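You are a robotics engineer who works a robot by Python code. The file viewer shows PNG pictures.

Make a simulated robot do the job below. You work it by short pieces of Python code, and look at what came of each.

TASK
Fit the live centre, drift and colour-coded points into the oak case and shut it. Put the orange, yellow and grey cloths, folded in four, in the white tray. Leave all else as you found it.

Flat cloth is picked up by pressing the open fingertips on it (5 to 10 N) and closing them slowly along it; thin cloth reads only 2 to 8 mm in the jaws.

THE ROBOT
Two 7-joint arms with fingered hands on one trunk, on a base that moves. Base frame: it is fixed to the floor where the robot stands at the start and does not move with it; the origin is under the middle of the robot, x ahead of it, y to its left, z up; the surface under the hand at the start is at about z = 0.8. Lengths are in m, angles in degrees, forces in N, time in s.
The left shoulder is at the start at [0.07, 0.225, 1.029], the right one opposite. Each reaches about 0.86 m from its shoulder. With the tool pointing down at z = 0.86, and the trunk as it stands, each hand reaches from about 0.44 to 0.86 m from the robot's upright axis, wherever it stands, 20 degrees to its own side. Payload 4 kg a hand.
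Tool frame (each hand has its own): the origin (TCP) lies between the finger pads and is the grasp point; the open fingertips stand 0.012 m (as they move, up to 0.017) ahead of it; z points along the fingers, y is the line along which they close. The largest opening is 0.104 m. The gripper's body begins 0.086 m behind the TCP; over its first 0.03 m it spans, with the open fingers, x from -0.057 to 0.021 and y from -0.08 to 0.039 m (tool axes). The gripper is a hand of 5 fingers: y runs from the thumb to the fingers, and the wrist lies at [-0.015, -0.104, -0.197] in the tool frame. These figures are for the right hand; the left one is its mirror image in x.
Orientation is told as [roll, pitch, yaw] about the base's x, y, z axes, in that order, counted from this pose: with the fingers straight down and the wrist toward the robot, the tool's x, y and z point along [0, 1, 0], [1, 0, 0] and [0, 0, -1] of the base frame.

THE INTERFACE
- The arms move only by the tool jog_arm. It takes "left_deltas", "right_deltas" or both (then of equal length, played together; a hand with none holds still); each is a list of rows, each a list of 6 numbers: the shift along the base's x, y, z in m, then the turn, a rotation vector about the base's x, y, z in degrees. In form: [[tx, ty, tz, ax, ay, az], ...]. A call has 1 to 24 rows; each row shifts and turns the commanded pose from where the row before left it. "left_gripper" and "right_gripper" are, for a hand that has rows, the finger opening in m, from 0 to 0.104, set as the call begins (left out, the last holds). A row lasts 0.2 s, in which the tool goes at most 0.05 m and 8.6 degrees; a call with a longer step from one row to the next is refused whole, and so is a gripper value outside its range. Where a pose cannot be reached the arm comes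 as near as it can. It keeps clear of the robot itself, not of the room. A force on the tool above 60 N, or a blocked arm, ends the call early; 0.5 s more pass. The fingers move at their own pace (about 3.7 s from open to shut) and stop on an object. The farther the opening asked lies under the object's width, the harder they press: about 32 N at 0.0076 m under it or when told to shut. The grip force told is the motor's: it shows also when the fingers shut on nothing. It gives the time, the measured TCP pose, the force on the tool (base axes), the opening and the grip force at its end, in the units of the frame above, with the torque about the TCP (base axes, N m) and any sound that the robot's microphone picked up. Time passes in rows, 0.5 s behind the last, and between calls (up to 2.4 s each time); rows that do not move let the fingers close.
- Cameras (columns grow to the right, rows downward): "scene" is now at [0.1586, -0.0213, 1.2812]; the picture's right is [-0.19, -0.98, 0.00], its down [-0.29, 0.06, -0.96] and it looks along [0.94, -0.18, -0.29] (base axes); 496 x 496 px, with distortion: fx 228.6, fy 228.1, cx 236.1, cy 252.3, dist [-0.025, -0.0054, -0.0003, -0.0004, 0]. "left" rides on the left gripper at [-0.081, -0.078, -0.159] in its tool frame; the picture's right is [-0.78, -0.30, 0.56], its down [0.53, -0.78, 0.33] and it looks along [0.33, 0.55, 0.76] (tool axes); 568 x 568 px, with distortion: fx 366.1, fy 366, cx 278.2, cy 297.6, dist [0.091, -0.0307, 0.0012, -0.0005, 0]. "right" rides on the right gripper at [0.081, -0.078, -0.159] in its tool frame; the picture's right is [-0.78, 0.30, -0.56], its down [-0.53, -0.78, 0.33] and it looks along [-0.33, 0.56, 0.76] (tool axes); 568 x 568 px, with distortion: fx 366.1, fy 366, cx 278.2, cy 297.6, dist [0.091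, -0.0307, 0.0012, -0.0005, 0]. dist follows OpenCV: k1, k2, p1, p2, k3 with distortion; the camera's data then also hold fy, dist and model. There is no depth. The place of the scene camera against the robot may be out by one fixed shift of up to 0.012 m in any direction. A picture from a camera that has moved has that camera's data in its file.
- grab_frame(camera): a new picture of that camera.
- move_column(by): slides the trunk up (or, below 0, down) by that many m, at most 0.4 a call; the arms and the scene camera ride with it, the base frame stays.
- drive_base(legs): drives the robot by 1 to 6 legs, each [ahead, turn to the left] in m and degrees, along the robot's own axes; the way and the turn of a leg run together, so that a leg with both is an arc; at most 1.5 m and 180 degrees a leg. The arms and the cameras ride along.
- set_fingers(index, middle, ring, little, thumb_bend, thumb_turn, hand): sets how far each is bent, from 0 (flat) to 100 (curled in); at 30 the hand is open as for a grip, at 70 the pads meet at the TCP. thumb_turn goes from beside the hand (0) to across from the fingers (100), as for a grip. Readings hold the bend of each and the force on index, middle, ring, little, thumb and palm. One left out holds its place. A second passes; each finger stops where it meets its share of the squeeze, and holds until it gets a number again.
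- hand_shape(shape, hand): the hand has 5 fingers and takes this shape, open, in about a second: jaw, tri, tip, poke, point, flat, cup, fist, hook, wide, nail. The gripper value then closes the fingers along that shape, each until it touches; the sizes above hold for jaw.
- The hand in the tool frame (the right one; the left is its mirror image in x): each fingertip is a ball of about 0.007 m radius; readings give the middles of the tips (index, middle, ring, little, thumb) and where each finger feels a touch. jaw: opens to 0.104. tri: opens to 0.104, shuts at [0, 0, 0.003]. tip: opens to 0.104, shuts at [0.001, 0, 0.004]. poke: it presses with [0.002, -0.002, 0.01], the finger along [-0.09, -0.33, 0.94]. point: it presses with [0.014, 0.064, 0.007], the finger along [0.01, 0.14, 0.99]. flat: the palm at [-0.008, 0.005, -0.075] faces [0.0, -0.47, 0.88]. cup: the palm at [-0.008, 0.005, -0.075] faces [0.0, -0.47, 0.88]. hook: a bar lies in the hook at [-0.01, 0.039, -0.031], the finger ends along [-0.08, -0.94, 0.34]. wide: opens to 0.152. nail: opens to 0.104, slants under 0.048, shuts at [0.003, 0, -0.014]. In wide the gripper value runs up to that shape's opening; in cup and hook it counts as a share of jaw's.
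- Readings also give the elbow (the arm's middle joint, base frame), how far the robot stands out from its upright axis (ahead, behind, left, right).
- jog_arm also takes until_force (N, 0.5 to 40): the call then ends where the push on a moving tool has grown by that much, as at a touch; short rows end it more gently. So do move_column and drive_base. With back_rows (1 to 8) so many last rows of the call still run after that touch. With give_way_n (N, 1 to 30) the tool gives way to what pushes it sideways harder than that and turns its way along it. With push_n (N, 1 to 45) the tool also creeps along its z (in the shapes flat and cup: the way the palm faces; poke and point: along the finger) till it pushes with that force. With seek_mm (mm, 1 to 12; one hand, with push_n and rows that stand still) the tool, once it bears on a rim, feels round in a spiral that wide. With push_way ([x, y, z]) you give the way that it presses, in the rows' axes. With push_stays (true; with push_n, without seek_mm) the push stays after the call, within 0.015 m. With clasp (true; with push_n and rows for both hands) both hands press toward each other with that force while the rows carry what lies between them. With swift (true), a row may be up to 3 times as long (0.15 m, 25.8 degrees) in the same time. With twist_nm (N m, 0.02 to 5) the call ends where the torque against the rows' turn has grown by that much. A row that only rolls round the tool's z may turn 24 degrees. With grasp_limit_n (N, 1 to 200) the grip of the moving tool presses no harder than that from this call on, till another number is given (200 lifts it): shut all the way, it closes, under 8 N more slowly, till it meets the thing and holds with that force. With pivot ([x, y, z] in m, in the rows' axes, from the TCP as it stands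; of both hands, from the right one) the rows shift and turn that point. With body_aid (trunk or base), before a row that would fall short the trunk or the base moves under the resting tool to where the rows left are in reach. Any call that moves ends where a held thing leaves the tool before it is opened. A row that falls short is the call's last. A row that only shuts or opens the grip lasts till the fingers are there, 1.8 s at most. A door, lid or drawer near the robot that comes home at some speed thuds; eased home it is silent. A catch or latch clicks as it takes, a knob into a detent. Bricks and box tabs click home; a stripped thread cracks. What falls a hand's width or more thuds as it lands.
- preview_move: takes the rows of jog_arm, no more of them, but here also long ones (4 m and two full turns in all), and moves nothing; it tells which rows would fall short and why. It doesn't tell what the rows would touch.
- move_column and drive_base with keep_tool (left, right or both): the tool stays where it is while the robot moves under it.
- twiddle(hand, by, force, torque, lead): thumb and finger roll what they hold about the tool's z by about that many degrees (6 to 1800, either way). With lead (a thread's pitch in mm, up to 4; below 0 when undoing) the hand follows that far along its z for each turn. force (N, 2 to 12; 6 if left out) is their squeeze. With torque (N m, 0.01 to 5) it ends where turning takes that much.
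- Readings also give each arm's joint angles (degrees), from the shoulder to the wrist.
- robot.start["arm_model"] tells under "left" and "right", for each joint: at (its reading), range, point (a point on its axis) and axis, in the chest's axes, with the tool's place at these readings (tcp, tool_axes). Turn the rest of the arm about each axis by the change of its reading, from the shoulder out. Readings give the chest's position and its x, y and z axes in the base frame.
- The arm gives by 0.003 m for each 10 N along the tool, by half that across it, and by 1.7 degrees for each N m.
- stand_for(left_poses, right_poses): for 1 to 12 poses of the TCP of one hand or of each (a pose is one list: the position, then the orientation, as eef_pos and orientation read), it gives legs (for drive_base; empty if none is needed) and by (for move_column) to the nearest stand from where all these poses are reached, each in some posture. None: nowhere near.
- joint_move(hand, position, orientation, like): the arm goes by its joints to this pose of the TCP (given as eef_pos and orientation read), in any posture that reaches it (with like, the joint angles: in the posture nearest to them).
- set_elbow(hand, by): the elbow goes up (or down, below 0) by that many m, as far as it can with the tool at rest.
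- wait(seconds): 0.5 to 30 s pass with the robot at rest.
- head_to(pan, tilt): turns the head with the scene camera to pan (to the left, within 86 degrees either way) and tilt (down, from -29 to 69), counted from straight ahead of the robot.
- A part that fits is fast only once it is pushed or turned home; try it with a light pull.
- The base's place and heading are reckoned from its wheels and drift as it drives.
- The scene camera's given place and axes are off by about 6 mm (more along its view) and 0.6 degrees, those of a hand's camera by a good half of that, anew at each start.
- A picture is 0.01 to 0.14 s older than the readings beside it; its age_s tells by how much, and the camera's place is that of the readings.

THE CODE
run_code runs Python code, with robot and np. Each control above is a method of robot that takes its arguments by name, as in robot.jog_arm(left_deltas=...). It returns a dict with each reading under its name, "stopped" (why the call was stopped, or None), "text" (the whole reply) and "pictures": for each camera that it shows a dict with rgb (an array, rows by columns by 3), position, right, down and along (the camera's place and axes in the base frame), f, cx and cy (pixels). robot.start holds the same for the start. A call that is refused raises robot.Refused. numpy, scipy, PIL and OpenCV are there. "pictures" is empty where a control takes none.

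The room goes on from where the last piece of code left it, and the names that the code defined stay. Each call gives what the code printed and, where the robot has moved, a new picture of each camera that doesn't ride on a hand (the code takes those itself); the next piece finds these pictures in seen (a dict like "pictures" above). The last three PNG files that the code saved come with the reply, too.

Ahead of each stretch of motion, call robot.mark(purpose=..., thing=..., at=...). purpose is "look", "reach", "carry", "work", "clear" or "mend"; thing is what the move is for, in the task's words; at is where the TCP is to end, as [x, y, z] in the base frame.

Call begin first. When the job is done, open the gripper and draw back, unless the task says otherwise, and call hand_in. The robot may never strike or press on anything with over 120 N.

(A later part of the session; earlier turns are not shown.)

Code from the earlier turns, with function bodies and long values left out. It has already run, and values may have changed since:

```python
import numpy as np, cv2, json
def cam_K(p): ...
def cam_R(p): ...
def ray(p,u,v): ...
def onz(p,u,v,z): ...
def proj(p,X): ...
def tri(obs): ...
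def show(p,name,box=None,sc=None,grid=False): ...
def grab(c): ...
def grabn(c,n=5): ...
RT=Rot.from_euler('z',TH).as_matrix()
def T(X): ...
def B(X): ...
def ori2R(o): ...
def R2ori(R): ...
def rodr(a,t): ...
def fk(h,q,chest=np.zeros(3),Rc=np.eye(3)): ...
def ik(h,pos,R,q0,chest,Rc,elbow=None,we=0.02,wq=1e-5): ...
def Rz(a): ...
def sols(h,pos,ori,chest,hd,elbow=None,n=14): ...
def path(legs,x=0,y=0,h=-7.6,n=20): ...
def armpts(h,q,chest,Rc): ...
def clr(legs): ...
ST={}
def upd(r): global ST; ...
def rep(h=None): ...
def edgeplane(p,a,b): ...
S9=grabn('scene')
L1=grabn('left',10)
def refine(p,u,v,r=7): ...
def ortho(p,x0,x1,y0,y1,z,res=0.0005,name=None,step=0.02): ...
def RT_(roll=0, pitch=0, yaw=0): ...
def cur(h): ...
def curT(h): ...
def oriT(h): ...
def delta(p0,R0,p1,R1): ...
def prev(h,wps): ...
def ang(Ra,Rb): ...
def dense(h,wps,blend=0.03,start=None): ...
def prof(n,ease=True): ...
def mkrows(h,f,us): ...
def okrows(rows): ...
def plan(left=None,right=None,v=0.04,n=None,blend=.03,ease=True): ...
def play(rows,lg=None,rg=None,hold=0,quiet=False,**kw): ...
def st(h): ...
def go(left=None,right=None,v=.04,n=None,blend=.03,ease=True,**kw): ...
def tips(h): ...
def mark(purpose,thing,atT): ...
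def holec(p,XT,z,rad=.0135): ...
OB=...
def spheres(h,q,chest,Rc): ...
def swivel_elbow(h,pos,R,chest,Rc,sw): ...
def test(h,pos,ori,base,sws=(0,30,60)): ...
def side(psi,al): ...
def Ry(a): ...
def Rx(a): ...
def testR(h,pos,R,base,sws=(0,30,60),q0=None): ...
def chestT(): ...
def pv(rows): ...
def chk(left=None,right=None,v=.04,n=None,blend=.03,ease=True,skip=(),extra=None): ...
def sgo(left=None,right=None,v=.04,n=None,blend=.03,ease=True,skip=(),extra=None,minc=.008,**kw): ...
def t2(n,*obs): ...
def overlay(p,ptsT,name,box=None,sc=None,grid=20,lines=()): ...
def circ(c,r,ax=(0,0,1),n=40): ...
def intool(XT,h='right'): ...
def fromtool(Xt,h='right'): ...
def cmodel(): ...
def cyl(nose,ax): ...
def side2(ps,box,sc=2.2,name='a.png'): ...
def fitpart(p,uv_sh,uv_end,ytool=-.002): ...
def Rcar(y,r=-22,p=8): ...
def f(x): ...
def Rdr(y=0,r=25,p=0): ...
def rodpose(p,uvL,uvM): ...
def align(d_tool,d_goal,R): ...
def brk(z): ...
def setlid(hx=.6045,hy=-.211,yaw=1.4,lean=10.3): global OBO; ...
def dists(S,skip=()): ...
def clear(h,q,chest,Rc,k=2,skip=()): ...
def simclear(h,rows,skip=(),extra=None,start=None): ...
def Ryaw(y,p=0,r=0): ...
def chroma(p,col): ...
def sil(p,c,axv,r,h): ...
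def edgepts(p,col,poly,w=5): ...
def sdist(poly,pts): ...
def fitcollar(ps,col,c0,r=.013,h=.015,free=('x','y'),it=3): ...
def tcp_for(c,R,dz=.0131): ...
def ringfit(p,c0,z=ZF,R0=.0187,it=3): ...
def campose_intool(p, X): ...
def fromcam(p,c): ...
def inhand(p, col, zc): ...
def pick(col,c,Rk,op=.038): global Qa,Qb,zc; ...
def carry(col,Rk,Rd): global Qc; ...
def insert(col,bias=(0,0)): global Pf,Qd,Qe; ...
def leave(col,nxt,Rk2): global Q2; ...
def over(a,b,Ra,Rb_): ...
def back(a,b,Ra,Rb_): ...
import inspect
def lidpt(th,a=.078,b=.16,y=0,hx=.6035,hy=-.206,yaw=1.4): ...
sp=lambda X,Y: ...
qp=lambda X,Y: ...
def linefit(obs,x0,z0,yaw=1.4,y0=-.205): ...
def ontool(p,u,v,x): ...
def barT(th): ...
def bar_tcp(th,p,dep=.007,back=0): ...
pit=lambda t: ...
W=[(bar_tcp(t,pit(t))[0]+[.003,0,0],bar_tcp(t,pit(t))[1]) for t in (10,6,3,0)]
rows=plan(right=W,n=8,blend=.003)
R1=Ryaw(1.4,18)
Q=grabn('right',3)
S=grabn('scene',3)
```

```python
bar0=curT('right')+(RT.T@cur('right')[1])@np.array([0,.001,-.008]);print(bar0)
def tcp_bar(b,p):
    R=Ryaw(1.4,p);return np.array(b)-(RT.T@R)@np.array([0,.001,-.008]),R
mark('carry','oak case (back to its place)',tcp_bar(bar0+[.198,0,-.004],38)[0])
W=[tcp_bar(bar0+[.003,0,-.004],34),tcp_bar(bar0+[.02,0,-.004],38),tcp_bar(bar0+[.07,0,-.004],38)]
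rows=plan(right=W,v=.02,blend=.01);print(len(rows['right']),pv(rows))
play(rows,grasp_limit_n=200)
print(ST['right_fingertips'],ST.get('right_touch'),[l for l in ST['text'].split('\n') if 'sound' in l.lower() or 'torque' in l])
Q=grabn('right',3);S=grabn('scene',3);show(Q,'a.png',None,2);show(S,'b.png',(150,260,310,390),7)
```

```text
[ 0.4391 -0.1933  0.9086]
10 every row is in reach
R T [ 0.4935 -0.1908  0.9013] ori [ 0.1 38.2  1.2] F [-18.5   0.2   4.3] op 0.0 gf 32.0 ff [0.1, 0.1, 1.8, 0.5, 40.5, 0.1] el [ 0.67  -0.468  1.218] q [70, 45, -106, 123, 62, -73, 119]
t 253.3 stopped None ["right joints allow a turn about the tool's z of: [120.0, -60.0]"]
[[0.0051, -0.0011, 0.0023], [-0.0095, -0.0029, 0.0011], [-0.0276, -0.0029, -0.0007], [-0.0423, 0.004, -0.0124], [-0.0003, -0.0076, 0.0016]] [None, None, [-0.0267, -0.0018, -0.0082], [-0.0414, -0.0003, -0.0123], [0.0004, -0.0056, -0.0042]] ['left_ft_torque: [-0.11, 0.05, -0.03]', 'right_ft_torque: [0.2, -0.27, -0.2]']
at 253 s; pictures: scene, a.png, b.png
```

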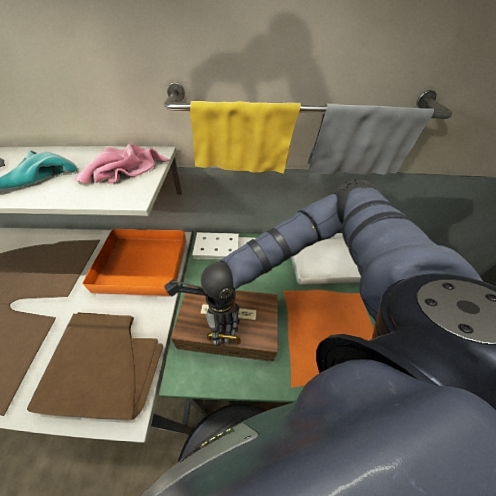

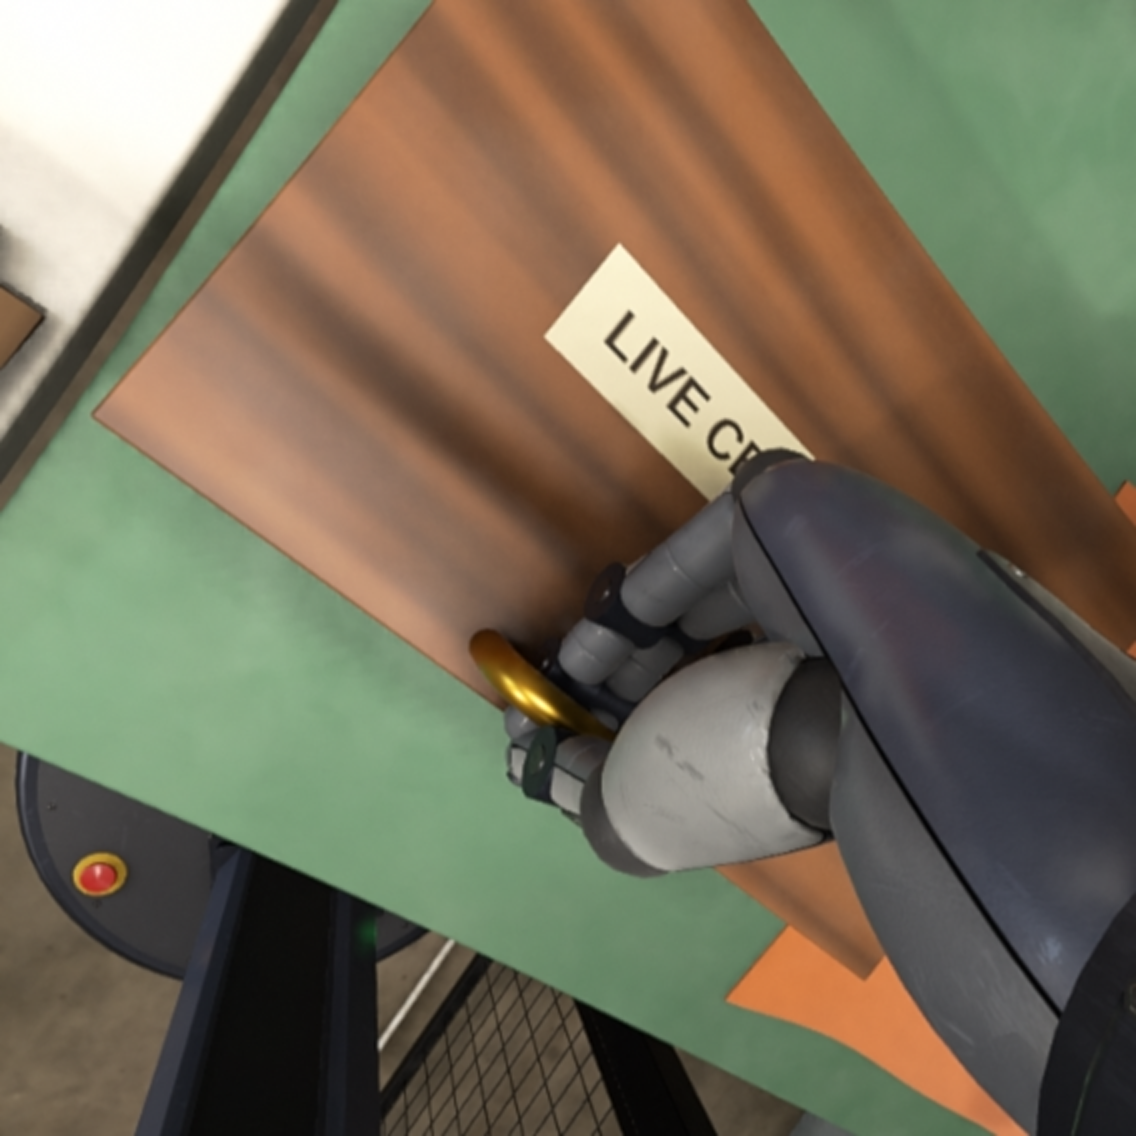

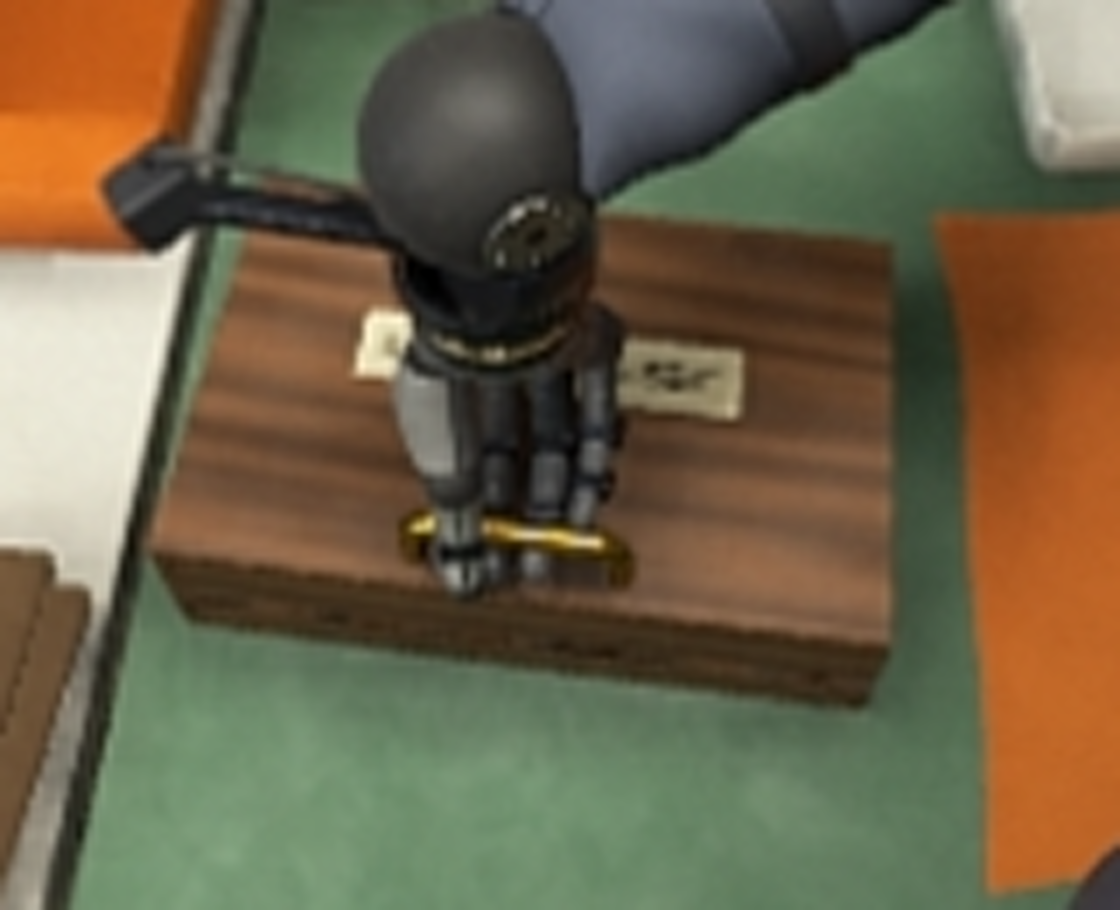

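```python
def casepose(pts):
    o={n:T(onz(S,150+(u+.5)/7-.5,260+(v+.5)/7-.5,z)) for n,u,v,z in pts}
    for n in o: print(n,o[n])
    return o
o=casepose((('FLb',190,620,.8005),('FRb',868,708,.8005),('FLt',152,552,.879),('FRt',889,647,.879),('RRt',893,243,.879)))
for a,b in (('FLb','FRb'),('FLt','FRt')):
    d=o[a]-o[b];print(np.degrees(np.arctan2(-d[0],d[1])),(o[a]+o[b])/2)
print(curT('right')+(RT.T@cur('right')[1])@np.array([0,-.001,-.008]))
```

```text
FLb [ 0.4979 -0.062   0.8005]
FRb [ 0.4773 -0.3477  0.8005]
FLt [ 0.4992 -0.0628  0.879 ]
FRt [ 0.4783 -0.3456  0.879 ]
RRt [ 0.6507 -0.3577  0.879 ]
-4.123436028286022 [ 0.4876 -0.2048  0.8005]
-4.231711867725539 [ 0.4888 -0.2042  0.879 ]
[ 0.4977 -0.1908  0.9082]
at 253 s; pictures: none, as the robot has not moved
```

```python
R38=Ryaw(0,38);p=curT('right')
W=[(p+[-.003,-.019,0],R38)]
go(right=W,n=3,rg=.011,quiet=True)
p=curT('right')
go(right=[(p+[.08,-.006,0],R38)],v=.02)
print(ST['right_fingertips'],ST.get('right_touch'),[l for l in ST['text'].split('\n') if 'sound' in l.lower()])
Q=grabn('right',3);S=grabn('scene',3);show(Q,'a.png',None,2);show(S,'b.png',(150,230,310,360),7)
```

```text
R T [ 0.579  -0.2162  0.8976] ori [ 0.  38.1 -0.3] F [-3.4  0.4  7.7] op 0.0094 gf 0.0 ff [0.0, 7.6, 0.1, 0.1, 0.1, 0.0] el [ 0.666 -0.512  1.24 ] q [73, 54, -106, 115, 68, -68, 103]
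t 256.0 stopped None ["right joints allow a turn about the tool's z of: [130.0, -230.0]"]
[[0.0064, 0.0116, 0.0038], [-0.0108, 0.011, 0.0046], [-0.0268, 0.0126, 0.0006], [-0.0431, 0.0147, -0.0125], [0.0, -0.0124, 0.0029]] [None, [-0.0112, 0.0303, -0.0003], None, None, None] []
at 256 s; pictures: scene, a.png, b.png
```

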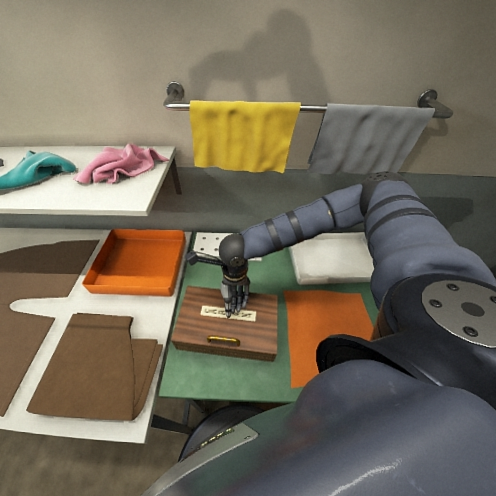

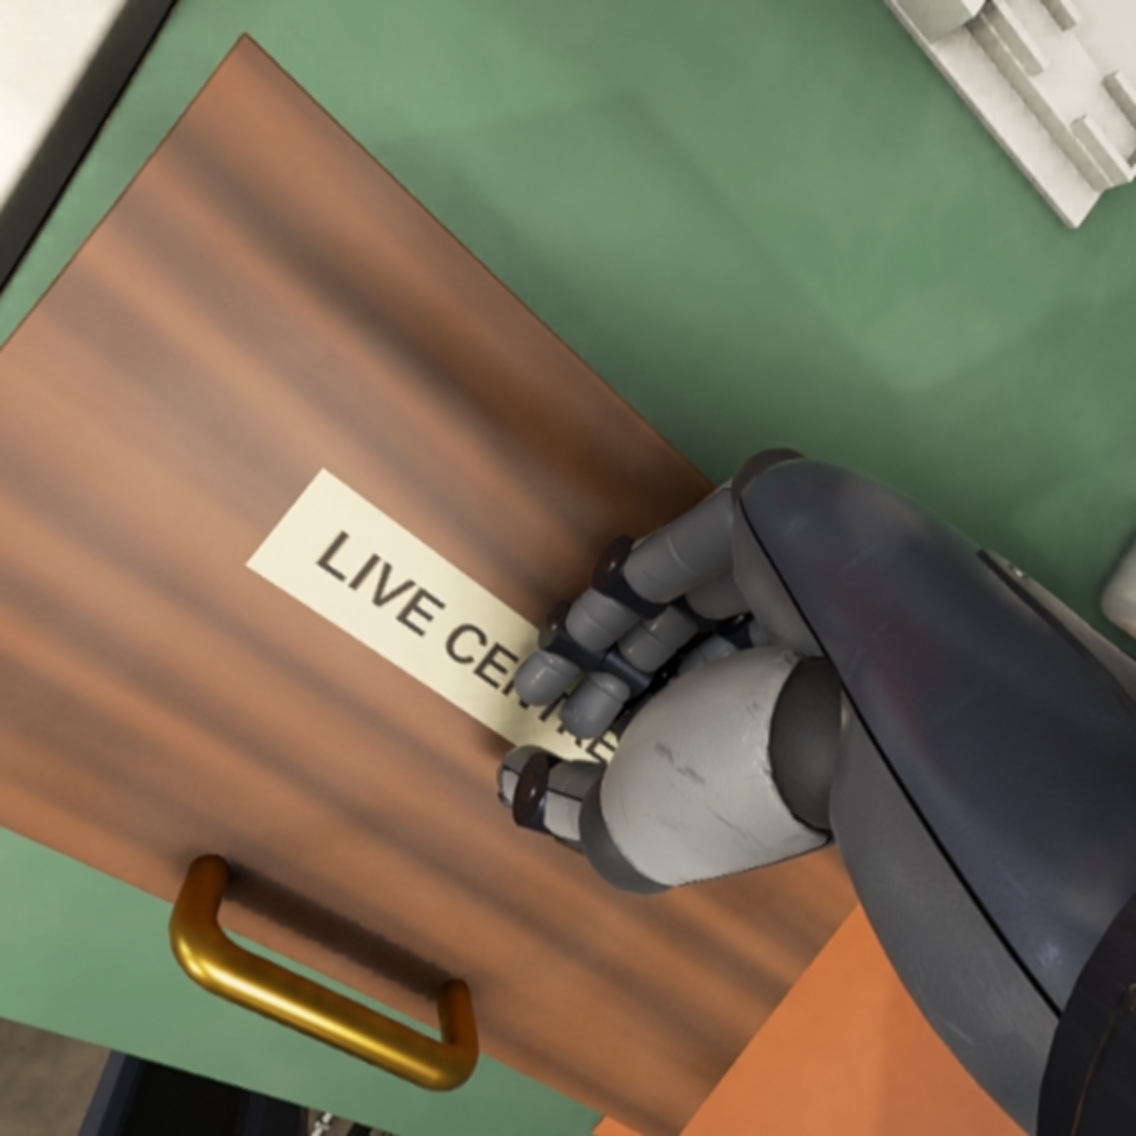

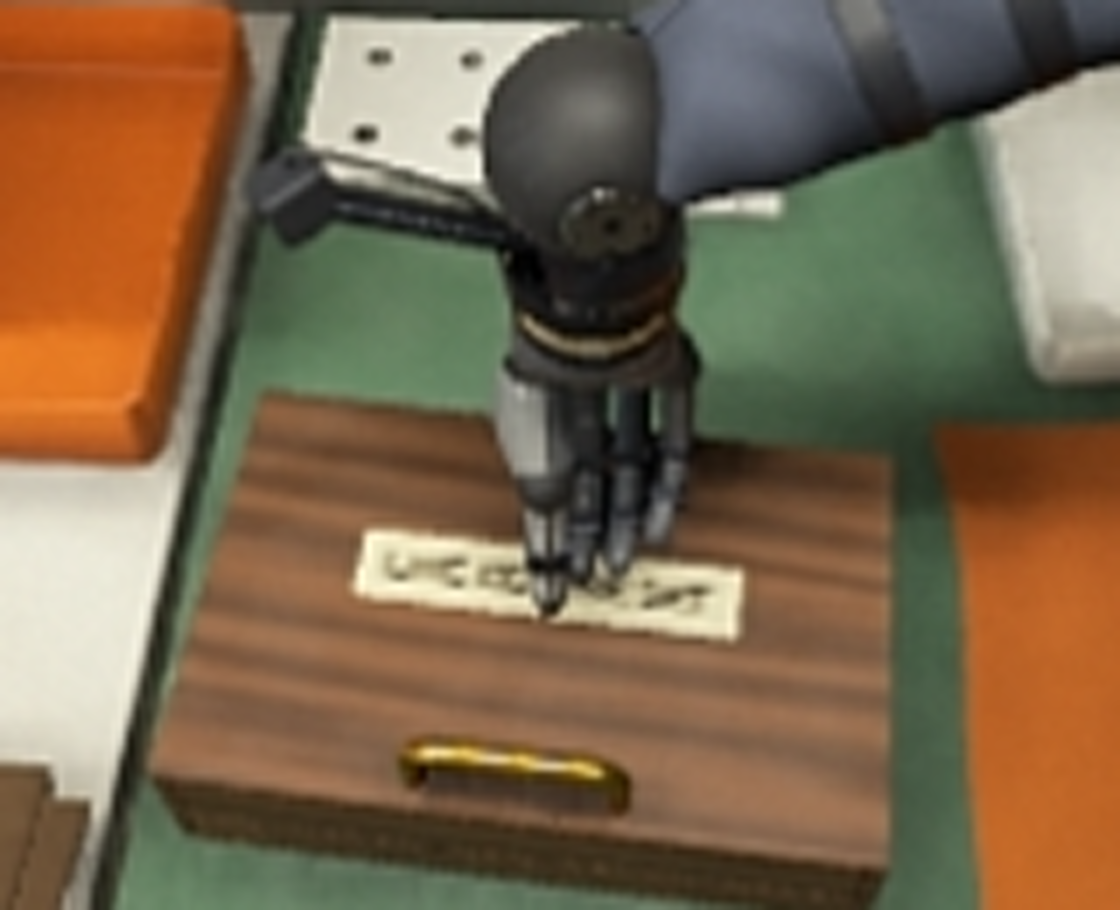

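```python
OBO={'casebox':(np.array([.4855,-.2065,.8]),Rz(-4.2),[0,-.143,0],[.175,.143,.08]),'handle':(np.array([.4855,-.2065,.8]),Rz(-4.2),[.005,-.047,.08],[.016,.047,.114])}
OB.pop('case',None)
p=curT('right')
for pt in (0,-10,-20):
    Rp=Ryaw(0,pt);xs=.4855-.058 if pt==0 else .4855-(.05 if pt==-10 else .042)
    W=[(p+[-.01,0,.045],Ryaw(0,32)),([.48,-.212,.955],Ryaw(0,15)),([.435,-.21,.915],Ryaw(0,5+pt/3)),([xs,-.209,.822],Rp)]
    print(pt);chk(right=W,v=.045,blend=.025)
```

```text
0
9 rows: every row is in reach
   right [(0.008, 'table', 'finger', 8), (0.01, 'casebox', 'finger', 7), (0.01, 'handle', 'finger', 6), (0.101, 'shelf', 'cam', 0)] [55, 15, -128, 121, 23, -111, 161] [0.6, -0.33, 1.11]
-10
9 rows: every row is in reach
   right [(0.008, 'table', 'finger', 8), (0.01, 'casebox', 'finger', 7), (0.012, 'handle', 'finger', 6), (0.101, 'shelf', 'cam', 0)] [59, 4, -137, 116, 31, -115, 172] [0.58, -0.27, 1.12]
-20
10 rows: right hand would fall short: row 7, 9, 10 (row 7: the arm would meet the robot's body; short by 0.028 m and 7.0 degrees; another posture of the arm reaches the last pose; with body_aid the robot looks for a place from which the rows are in reach)
   right [(0.006, 'table', 'finger', 9), (0.01, 'casebox', 'finger', 8), (0.014, 'handle', 'finger', 7), (0.101, 'shelf', 'cam', 0)] [61, 0, -141, 112, 34, -115, 172] [0.57, -0.25, 1.13]
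at 256 s; pictures: scene
```

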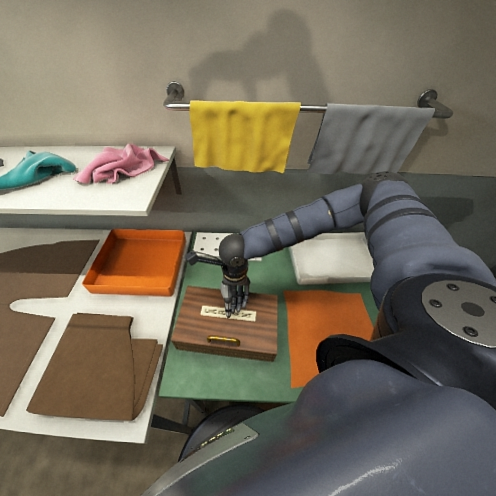

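```python
Rp=Ryaw(0,-2)
mark('mend','oak case (back to its place)',[.425,-.209,.824])
W=[(p+[-.01,0,.045],Ryaw(0,32)),([.48,-.212,.96],Ryaw(0,15)),([.428,-.21,.92],Ryaw(0,5)),([.424,-.209,.824],Rp)]
sgo(right=W,v=.045,blend=.025)
mark('carry','oak case (back to its place)',[.578,-.209,.824])
go(right=[([.515,-.209,.824],Rp)],v=.016)
print(ST['right_fingertips'],ST.get('right_touch'),[l for l in ST['text'].split('\n') if 'sound' in l.lower()])
S=grabn('scene',3);show(S,'b.png',(150,230,310,360),7)
```

```text
9 rows: every row is in reach
   right [(0.011, 'table', 'finger', 8), (0.015, 'casebox', 'finger', 7), (0.017, 'handle', 'finger', 6), (0.101, 'shelf', 'cam', 0)] [56, 11, -131, 120, 26, -112, 165] [0.6, -0.31, 1.12]
R T [ 0.4261 -0.2115  0.8225] ori [-0.1 -1.6 -0. ] F [-1.5  0.7 -0.5] op 0.0101 gf 0.0 ff [0.0, 0.1, 0.0, 0.1, 0.1, 0.0] el [ 0.595 -0.336  1.099] q [52, 15, -126, 120, 20, -114, 159]
t 258.2 stopped None ["right joints allow a turn about the tool's z of: [10.0, -130.0]"]
R T [ 0.5071 -0.2096  0.8241] ori [ 0.  -2.4 -0.3] F [-17.9  -1.6  -1.1] op 0.0108 gf 0.1 ff [0.1, 16.3, 0.0, 0.0, 0.0, 0.1] el [ 0.634 -0.384  1.136] q [58, 26, -124, 120, 18, -104, 150]
t 260.3 stopped None ["right joints allow a turn about the tool's z of: [40.0, -120.0]"]
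[[0.0064, 0.0116, 0.0038], [-0.0112, 0.016, 0.0056], [-0.0279, 0.0128, 0.0], [-0.0431, 0.0147, -0.0125], [0.0, -0.0124, 0.0029]] [None, [-0.0108, 0.0515, -0.0302], None, None, None] []
at 260 s; pictures: scene, b.png
```

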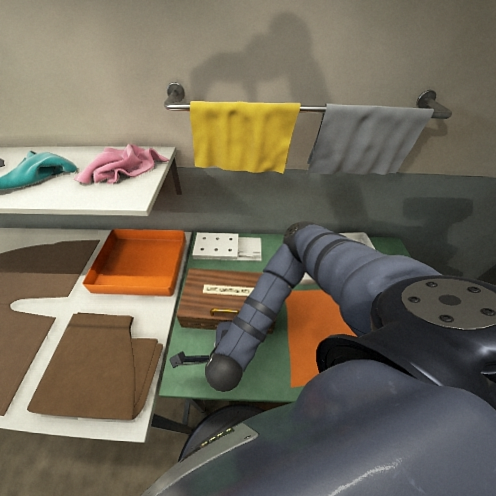

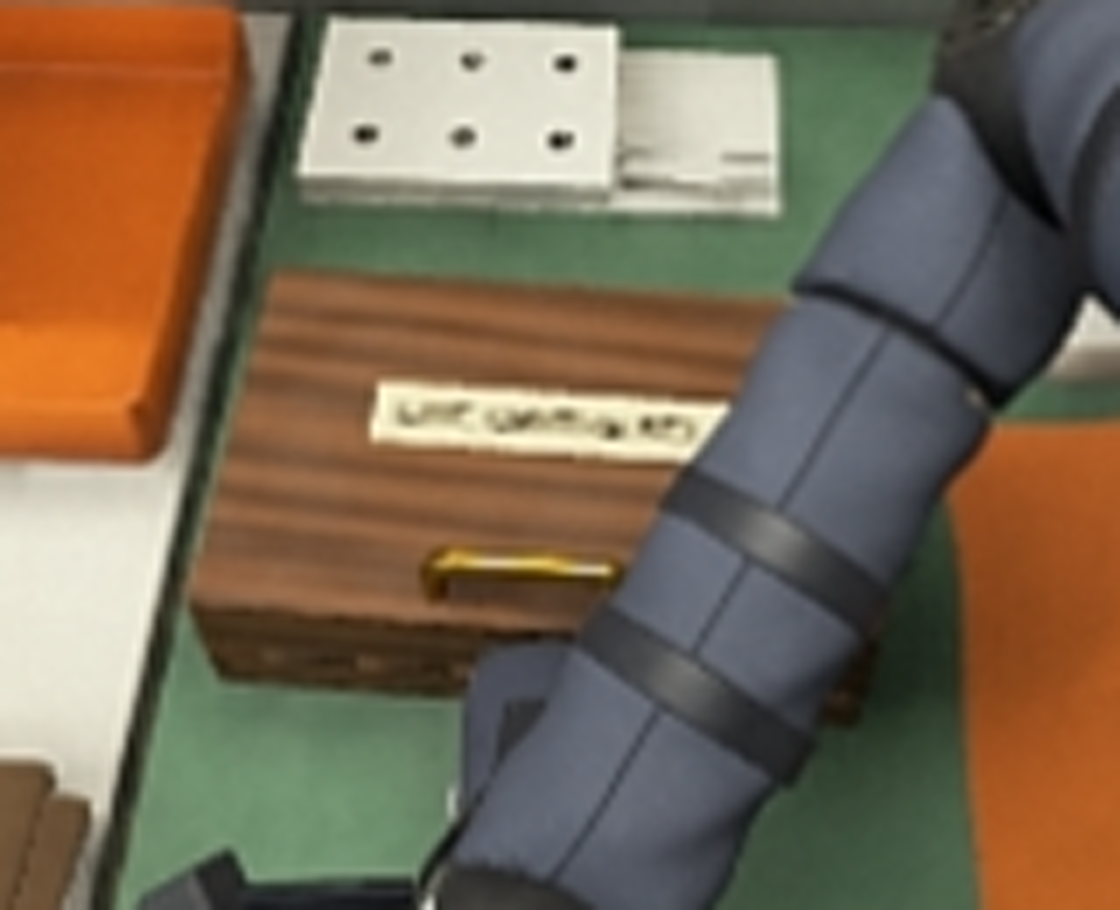

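```python
def casepose(pts,y0=230):
    o={n:T(onz(S,150+(u+.5)/7-.5,y0+(v+.5)/7-.5,z)) for n,u,v,z in pts}
    for n in o: print(n,o[n])
    return o
o=casepose((('FLb',222,680,.8005),('FRb',857,727,.8005),('FLt',190,603,.879),('RLt',274,273,.879),('Rt2',780,302,.879)))
for a,b in (('FLb','FRb'),('RLt','Rt2')):
    d=o[a]-o[b];print(np.degrees(np.arctan2(-d[0],d[1])),(o[a]+o[b])/2)
```

```text
FLb [ 0.5642 -0.0625  0.8005]
FRb [ 0.5573 -0.3472  0.8005]
FLt [ 0.5654 -0.0636  0.879 ]
RLt [ 0.7346 -0.0676  0.879 ]
Rt2 [ 0.7299 -0.3098  0.879 ]
-1.4006889758003753 [ 0.5607 -0.2049  0.8005]
-1.113665439824494 [ 0.7322 -0.1887  0.879 ]
at 260 s; pictures: none, as the robot has not moved
```

```python
p=curT('right')
go(right=[(p+[.066,0,0],Rp)],v=.014,quiet=True)
print(curT('right'),ST['right_ft_force'] if 'right_ft_force' in ST else '')
mark('clear','oak case',[.53,-.23,.93])
go(right=[(curT('right')+[-.03,0,.01],Rp),([.53,-.24,.95],Ryaw(10,0))],v=.04)
S=grabn('scene',4);Q=grabn('right',3);show(S,'b.png',(150,200,430,410),4,20);show(Q,'a.png',None,2)
```

```text
[ 0.5736 -0.2102  0.8226] 
R T [ 0.5388 -0.237   0.9499] ori [-0.2  0.4 10.3] F [-1.6  0.3 -0.1] op 0.0101 gf 0.1 ff [0.0, 0.1, 0.1, 0.0, 0.0, 0.0] el [ 0.673 -0.46   1.226] q [73, 44, -119, 144, 23, -103, 133]
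t 264.3 stopped None ["right joints allow a turn about the tool's z of: [40.0, 0.0]"]
at 264 s; pictures: scene, b.png, a.png
```

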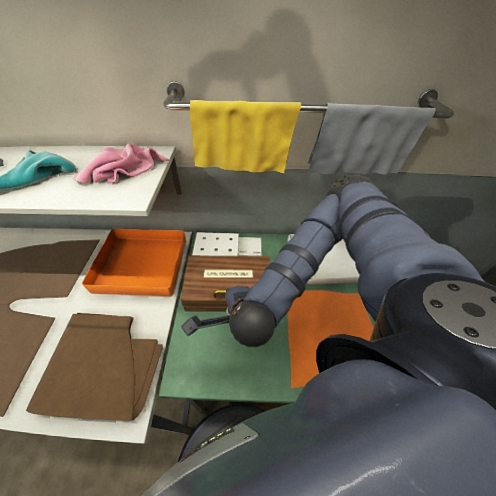

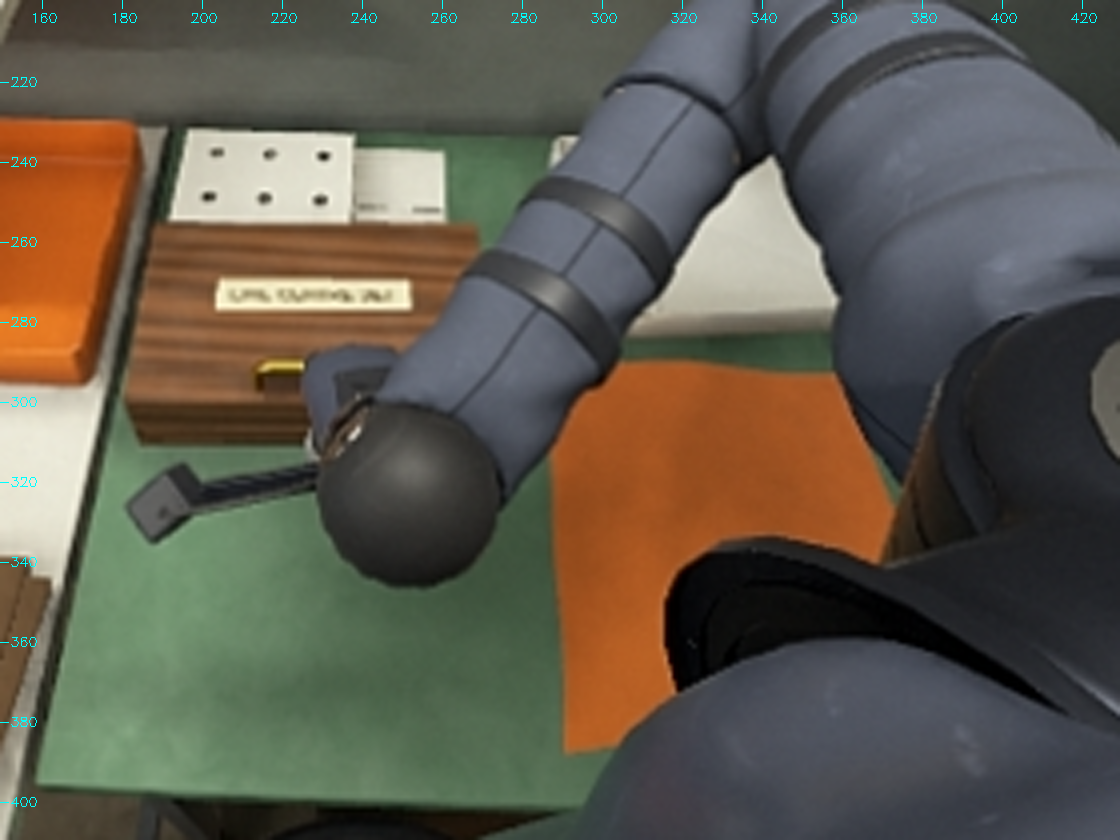

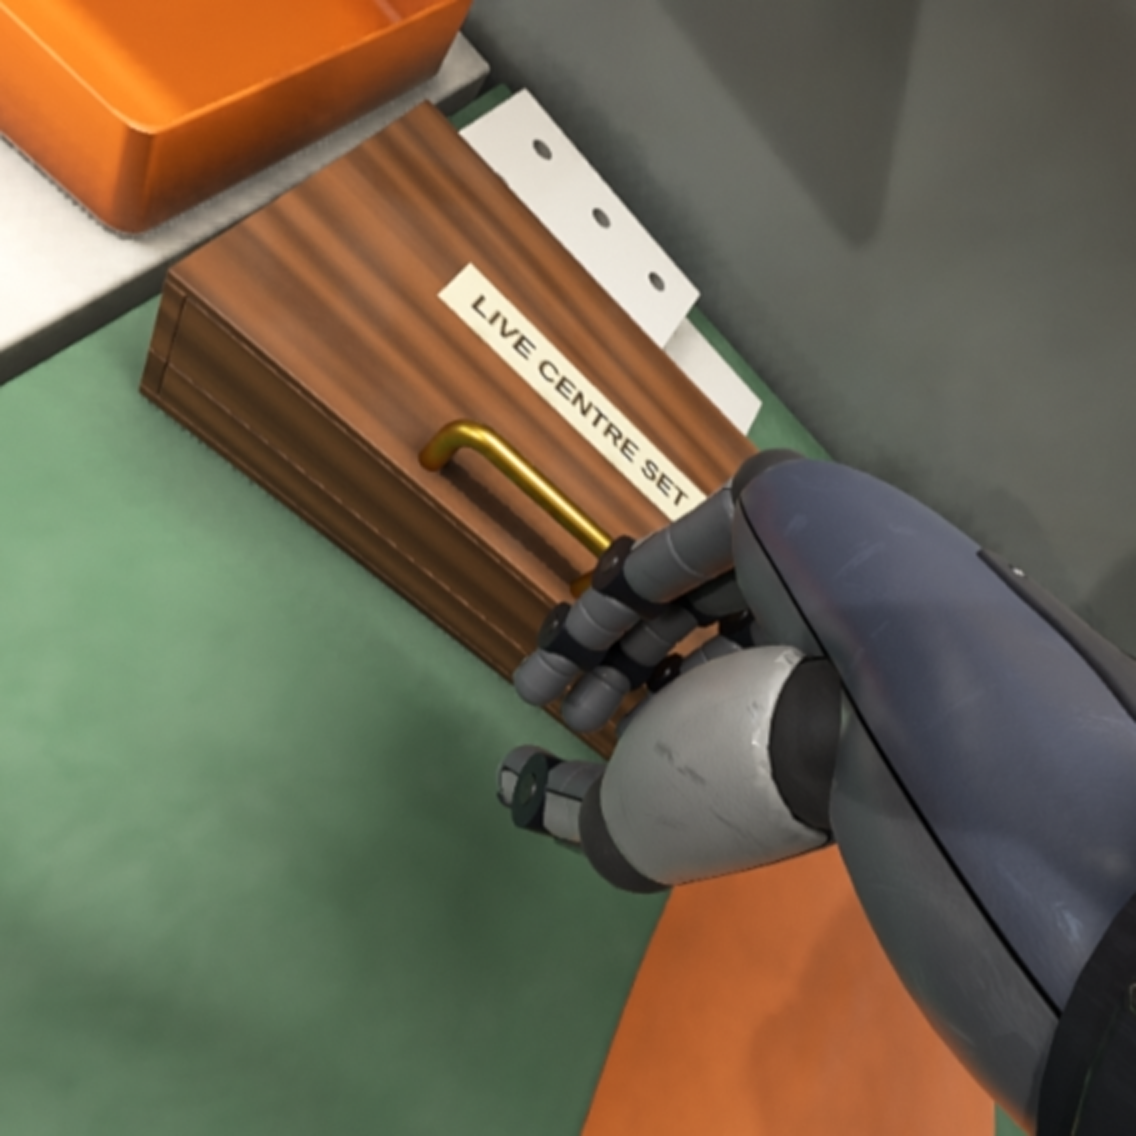

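```python
print(T(onz(Q,140/2,390/2,.8005)),T(onz(Q,515/2,690/2,.8005)),T(onz(S,150+141/4,200+441/4,.8005)))
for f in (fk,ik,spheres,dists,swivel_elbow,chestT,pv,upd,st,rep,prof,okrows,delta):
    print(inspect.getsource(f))
for h in ('right','left'):
    m=robot.start['arm_model'][h];print(h,[ (j['range']) for j in m['joints']] if 'joints' in m else m)
rep()
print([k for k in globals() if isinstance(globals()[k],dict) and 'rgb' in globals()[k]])
```

```text
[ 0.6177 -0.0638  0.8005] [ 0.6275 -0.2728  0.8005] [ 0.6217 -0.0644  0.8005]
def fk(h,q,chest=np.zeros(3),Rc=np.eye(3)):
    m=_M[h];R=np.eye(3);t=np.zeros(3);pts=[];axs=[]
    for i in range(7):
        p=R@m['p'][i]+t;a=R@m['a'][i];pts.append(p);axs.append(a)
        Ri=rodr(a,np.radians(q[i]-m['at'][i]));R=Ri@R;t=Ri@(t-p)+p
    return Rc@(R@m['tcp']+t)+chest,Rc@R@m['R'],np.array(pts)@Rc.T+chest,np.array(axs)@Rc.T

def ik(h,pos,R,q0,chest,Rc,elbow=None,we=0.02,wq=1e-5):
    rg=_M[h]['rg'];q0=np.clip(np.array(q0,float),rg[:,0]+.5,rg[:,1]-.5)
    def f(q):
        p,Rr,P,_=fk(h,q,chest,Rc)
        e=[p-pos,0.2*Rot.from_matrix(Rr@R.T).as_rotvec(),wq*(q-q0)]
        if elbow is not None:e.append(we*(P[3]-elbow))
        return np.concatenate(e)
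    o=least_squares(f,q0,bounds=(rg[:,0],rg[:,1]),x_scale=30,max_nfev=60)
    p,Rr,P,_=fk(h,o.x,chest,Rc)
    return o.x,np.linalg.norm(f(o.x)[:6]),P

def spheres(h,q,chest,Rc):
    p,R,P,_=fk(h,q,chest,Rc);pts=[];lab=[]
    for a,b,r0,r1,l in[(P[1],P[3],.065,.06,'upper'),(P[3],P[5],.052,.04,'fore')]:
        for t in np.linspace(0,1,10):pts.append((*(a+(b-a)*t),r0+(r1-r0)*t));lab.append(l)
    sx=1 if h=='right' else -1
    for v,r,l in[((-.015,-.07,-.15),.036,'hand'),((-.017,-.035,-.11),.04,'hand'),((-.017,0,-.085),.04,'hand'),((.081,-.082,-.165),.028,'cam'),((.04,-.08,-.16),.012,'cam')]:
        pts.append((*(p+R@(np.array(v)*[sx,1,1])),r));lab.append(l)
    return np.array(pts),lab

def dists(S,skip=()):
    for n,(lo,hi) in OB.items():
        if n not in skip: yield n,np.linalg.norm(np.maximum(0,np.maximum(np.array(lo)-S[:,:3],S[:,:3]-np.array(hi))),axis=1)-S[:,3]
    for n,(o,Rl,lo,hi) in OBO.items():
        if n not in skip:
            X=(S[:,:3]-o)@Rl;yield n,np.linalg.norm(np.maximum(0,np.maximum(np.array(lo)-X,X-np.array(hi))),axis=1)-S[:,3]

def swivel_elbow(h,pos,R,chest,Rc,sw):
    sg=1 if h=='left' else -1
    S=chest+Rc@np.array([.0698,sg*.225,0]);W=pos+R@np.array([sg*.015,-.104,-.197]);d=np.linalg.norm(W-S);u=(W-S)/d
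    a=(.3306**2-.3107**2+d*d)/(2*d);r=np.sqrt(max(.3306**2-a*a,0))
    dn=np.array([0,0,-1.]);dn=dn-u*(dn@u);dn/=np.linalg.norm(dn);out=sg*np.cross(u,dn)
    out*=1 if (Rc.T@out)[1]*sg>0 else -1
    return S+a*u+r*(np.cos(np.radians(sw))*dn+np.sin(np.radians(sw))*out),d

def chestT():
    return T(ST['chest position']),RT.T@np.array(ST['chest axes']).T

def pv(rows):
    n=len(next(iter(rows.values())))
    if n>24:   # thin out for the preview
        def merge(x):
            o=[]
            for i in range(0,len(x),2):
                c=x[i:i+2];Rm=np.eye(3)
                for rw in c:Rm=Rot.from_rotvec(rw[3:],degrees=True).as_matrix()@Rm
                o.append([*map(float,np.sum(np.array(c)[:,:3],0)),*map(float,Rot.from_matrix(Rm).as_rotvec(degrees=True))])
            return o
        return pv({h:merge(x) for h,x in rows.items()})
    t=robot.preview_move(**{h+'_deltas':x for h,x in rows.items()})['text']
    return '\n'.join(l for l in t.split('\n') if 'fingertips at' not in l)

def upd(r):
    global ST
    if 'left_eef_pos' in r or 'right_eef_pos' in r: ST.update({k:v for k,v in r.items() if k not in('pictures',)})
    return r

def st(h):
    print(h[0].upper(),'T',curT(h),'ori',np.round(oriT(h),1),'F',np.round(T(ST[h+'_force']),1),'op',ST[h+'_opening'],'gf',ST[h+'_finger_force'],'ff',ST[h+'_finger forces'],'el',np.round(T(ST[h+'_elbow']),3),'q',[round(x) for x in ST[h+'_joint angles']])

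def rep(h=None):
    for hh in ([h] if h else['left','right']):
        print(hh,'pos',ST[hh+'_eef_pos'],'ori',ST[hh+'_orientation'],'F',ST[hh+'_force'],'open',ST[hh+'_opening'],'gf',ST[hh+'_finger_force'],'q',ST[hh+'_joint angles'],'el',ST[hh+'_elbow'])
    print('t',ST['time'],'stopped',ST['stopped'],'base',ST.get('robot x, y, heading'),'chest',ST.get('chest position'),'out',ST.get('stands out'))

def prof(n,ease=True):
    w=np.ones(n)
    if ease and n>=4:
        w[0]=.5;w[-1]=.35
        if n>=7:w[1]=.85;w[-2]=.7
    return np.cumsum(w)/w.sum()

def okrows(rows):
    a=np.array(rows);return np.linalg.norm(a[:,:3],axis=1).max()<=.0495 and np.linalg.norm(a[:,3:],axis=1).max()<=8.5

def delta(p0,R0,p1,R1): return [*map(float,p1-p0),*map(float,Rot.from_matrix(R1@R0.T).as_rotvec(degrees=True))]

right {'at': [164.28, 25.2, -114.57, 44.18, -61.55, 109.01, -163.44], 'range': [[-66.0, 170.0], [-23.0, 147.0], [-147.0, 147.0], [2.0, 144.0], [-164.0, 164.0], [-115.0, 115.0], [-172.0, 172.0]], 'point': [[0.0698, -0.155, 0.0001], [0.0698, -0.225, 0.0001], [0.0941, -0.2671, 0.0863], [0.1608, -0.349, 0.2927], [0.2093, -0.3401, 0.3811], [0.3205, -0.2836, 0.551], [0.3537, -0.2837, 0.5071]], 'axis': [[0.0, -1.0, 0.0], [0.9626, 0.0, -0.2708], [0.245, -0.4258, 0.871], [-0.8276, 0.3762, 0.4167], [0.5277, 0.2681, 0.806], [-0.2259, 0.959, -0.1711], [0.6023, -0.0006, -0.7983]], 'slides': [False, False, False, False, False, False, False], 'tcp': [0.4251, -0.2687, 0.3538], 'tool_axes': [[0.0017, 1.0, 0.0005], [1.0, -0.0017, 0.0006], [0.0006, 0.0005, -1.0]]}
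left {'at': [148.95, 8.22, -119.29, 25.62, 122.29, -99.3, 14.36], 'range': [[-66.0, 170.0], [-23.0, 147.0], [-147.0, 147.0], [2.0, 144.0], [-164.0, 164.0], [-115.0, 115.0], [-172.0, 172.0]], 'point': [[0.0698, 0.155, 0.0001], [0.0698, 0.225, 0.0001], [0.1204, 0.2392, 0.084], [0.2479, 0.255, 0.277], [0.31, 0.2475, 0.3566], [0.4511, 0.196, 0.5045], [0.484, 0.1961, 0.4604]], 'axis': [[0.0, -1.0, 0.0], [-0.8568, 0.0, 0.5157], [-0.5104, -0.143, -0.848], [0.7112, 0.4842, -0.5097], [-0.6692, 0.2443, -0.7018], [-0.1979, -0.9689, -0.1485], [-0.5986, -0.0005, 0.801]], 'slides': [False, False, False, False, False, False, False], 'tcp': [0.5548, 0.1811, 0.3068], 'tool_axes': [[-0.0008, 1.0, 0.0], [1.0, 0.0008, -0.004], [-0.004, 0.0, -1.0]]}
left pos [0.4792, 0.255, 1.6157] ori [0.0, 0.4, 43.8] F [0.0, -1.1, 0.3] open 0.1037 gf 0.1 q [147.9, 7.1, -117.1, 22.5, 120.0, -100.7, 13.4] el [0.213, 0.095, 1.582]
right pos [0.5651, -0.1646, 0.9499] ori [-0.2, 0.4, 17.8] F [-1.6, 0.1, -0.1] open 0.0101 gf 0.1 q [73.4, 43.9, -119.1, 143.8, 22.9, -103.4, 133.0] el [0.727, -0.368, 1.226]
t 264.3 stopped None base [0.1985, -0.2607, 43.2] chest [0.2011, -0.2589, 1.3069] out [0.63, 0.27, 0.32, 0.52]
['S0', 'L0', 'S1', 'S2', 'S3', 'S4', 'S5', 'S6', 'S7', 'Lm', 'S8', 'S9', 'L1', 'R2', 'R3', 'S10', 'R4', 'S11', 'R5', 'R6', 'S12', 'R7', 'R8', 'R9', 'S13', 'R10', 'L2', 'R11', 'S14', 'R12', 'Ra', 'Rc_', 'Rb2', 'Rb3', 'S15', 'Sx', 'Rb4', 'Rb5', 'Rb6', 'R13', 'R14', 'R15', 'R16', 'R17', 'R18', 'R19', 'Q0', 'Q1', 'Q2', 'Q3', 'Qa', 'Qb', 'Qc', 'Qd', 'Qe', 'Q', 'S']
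at 264 s; pictures: none, as the robot has not moved
```

```python
L=grabn('left',4);show(L,'a.png',None,2,40)
for n in ('S7','S8','S9','S10','S11','S12','S13','S14','S15','L1','L2'): print(n,np.round(T(np.array(globals()[n]['position'])),3),np.round(T(np.array(globals()[n]['along'])),2))
show(S9,'b.png',None,2,40);show(L1,'c.png',None,2,40)
```

```text
S7 [ 0.089 -0.303  1.497] [ 0.29 -0.22 -0.93]
S8 [ 0.277 -0.293  1.497] [ 0.36 -0.06 -0.93]
S9 [ 0.306 -0.281  1.525] [ 0.67  0.01 -0.74]
S10 [ 0.309 -0.281  1.525] [ 0.67  0.01 -0.75]
S11 [ 0.306 -0.28   1.525] [ 0.67  0.01 -0.74]
S12 [ 0.307 -0.281  1.445] [ 0.67  0.01 -0.74]
S13 [ 0.307 -0.281  1.445] [ 0.67  0.01 -0.74]
S14 [ 0.307 -0.281  1.445] [ 0.67  0.01 -0.74]
S15 [ 0.307 -0.281  1.41 ] [ 0.67  0.01 -0.74]
L1 [ 0.641 -0.176  1.794] [ 0.55  0.34 -0.76]
L2 [ 0.641 -0.176  1.714] [ 0.55  0.34 -0.76]
at 264 s; pictures: a.png, b.png, c.png
```

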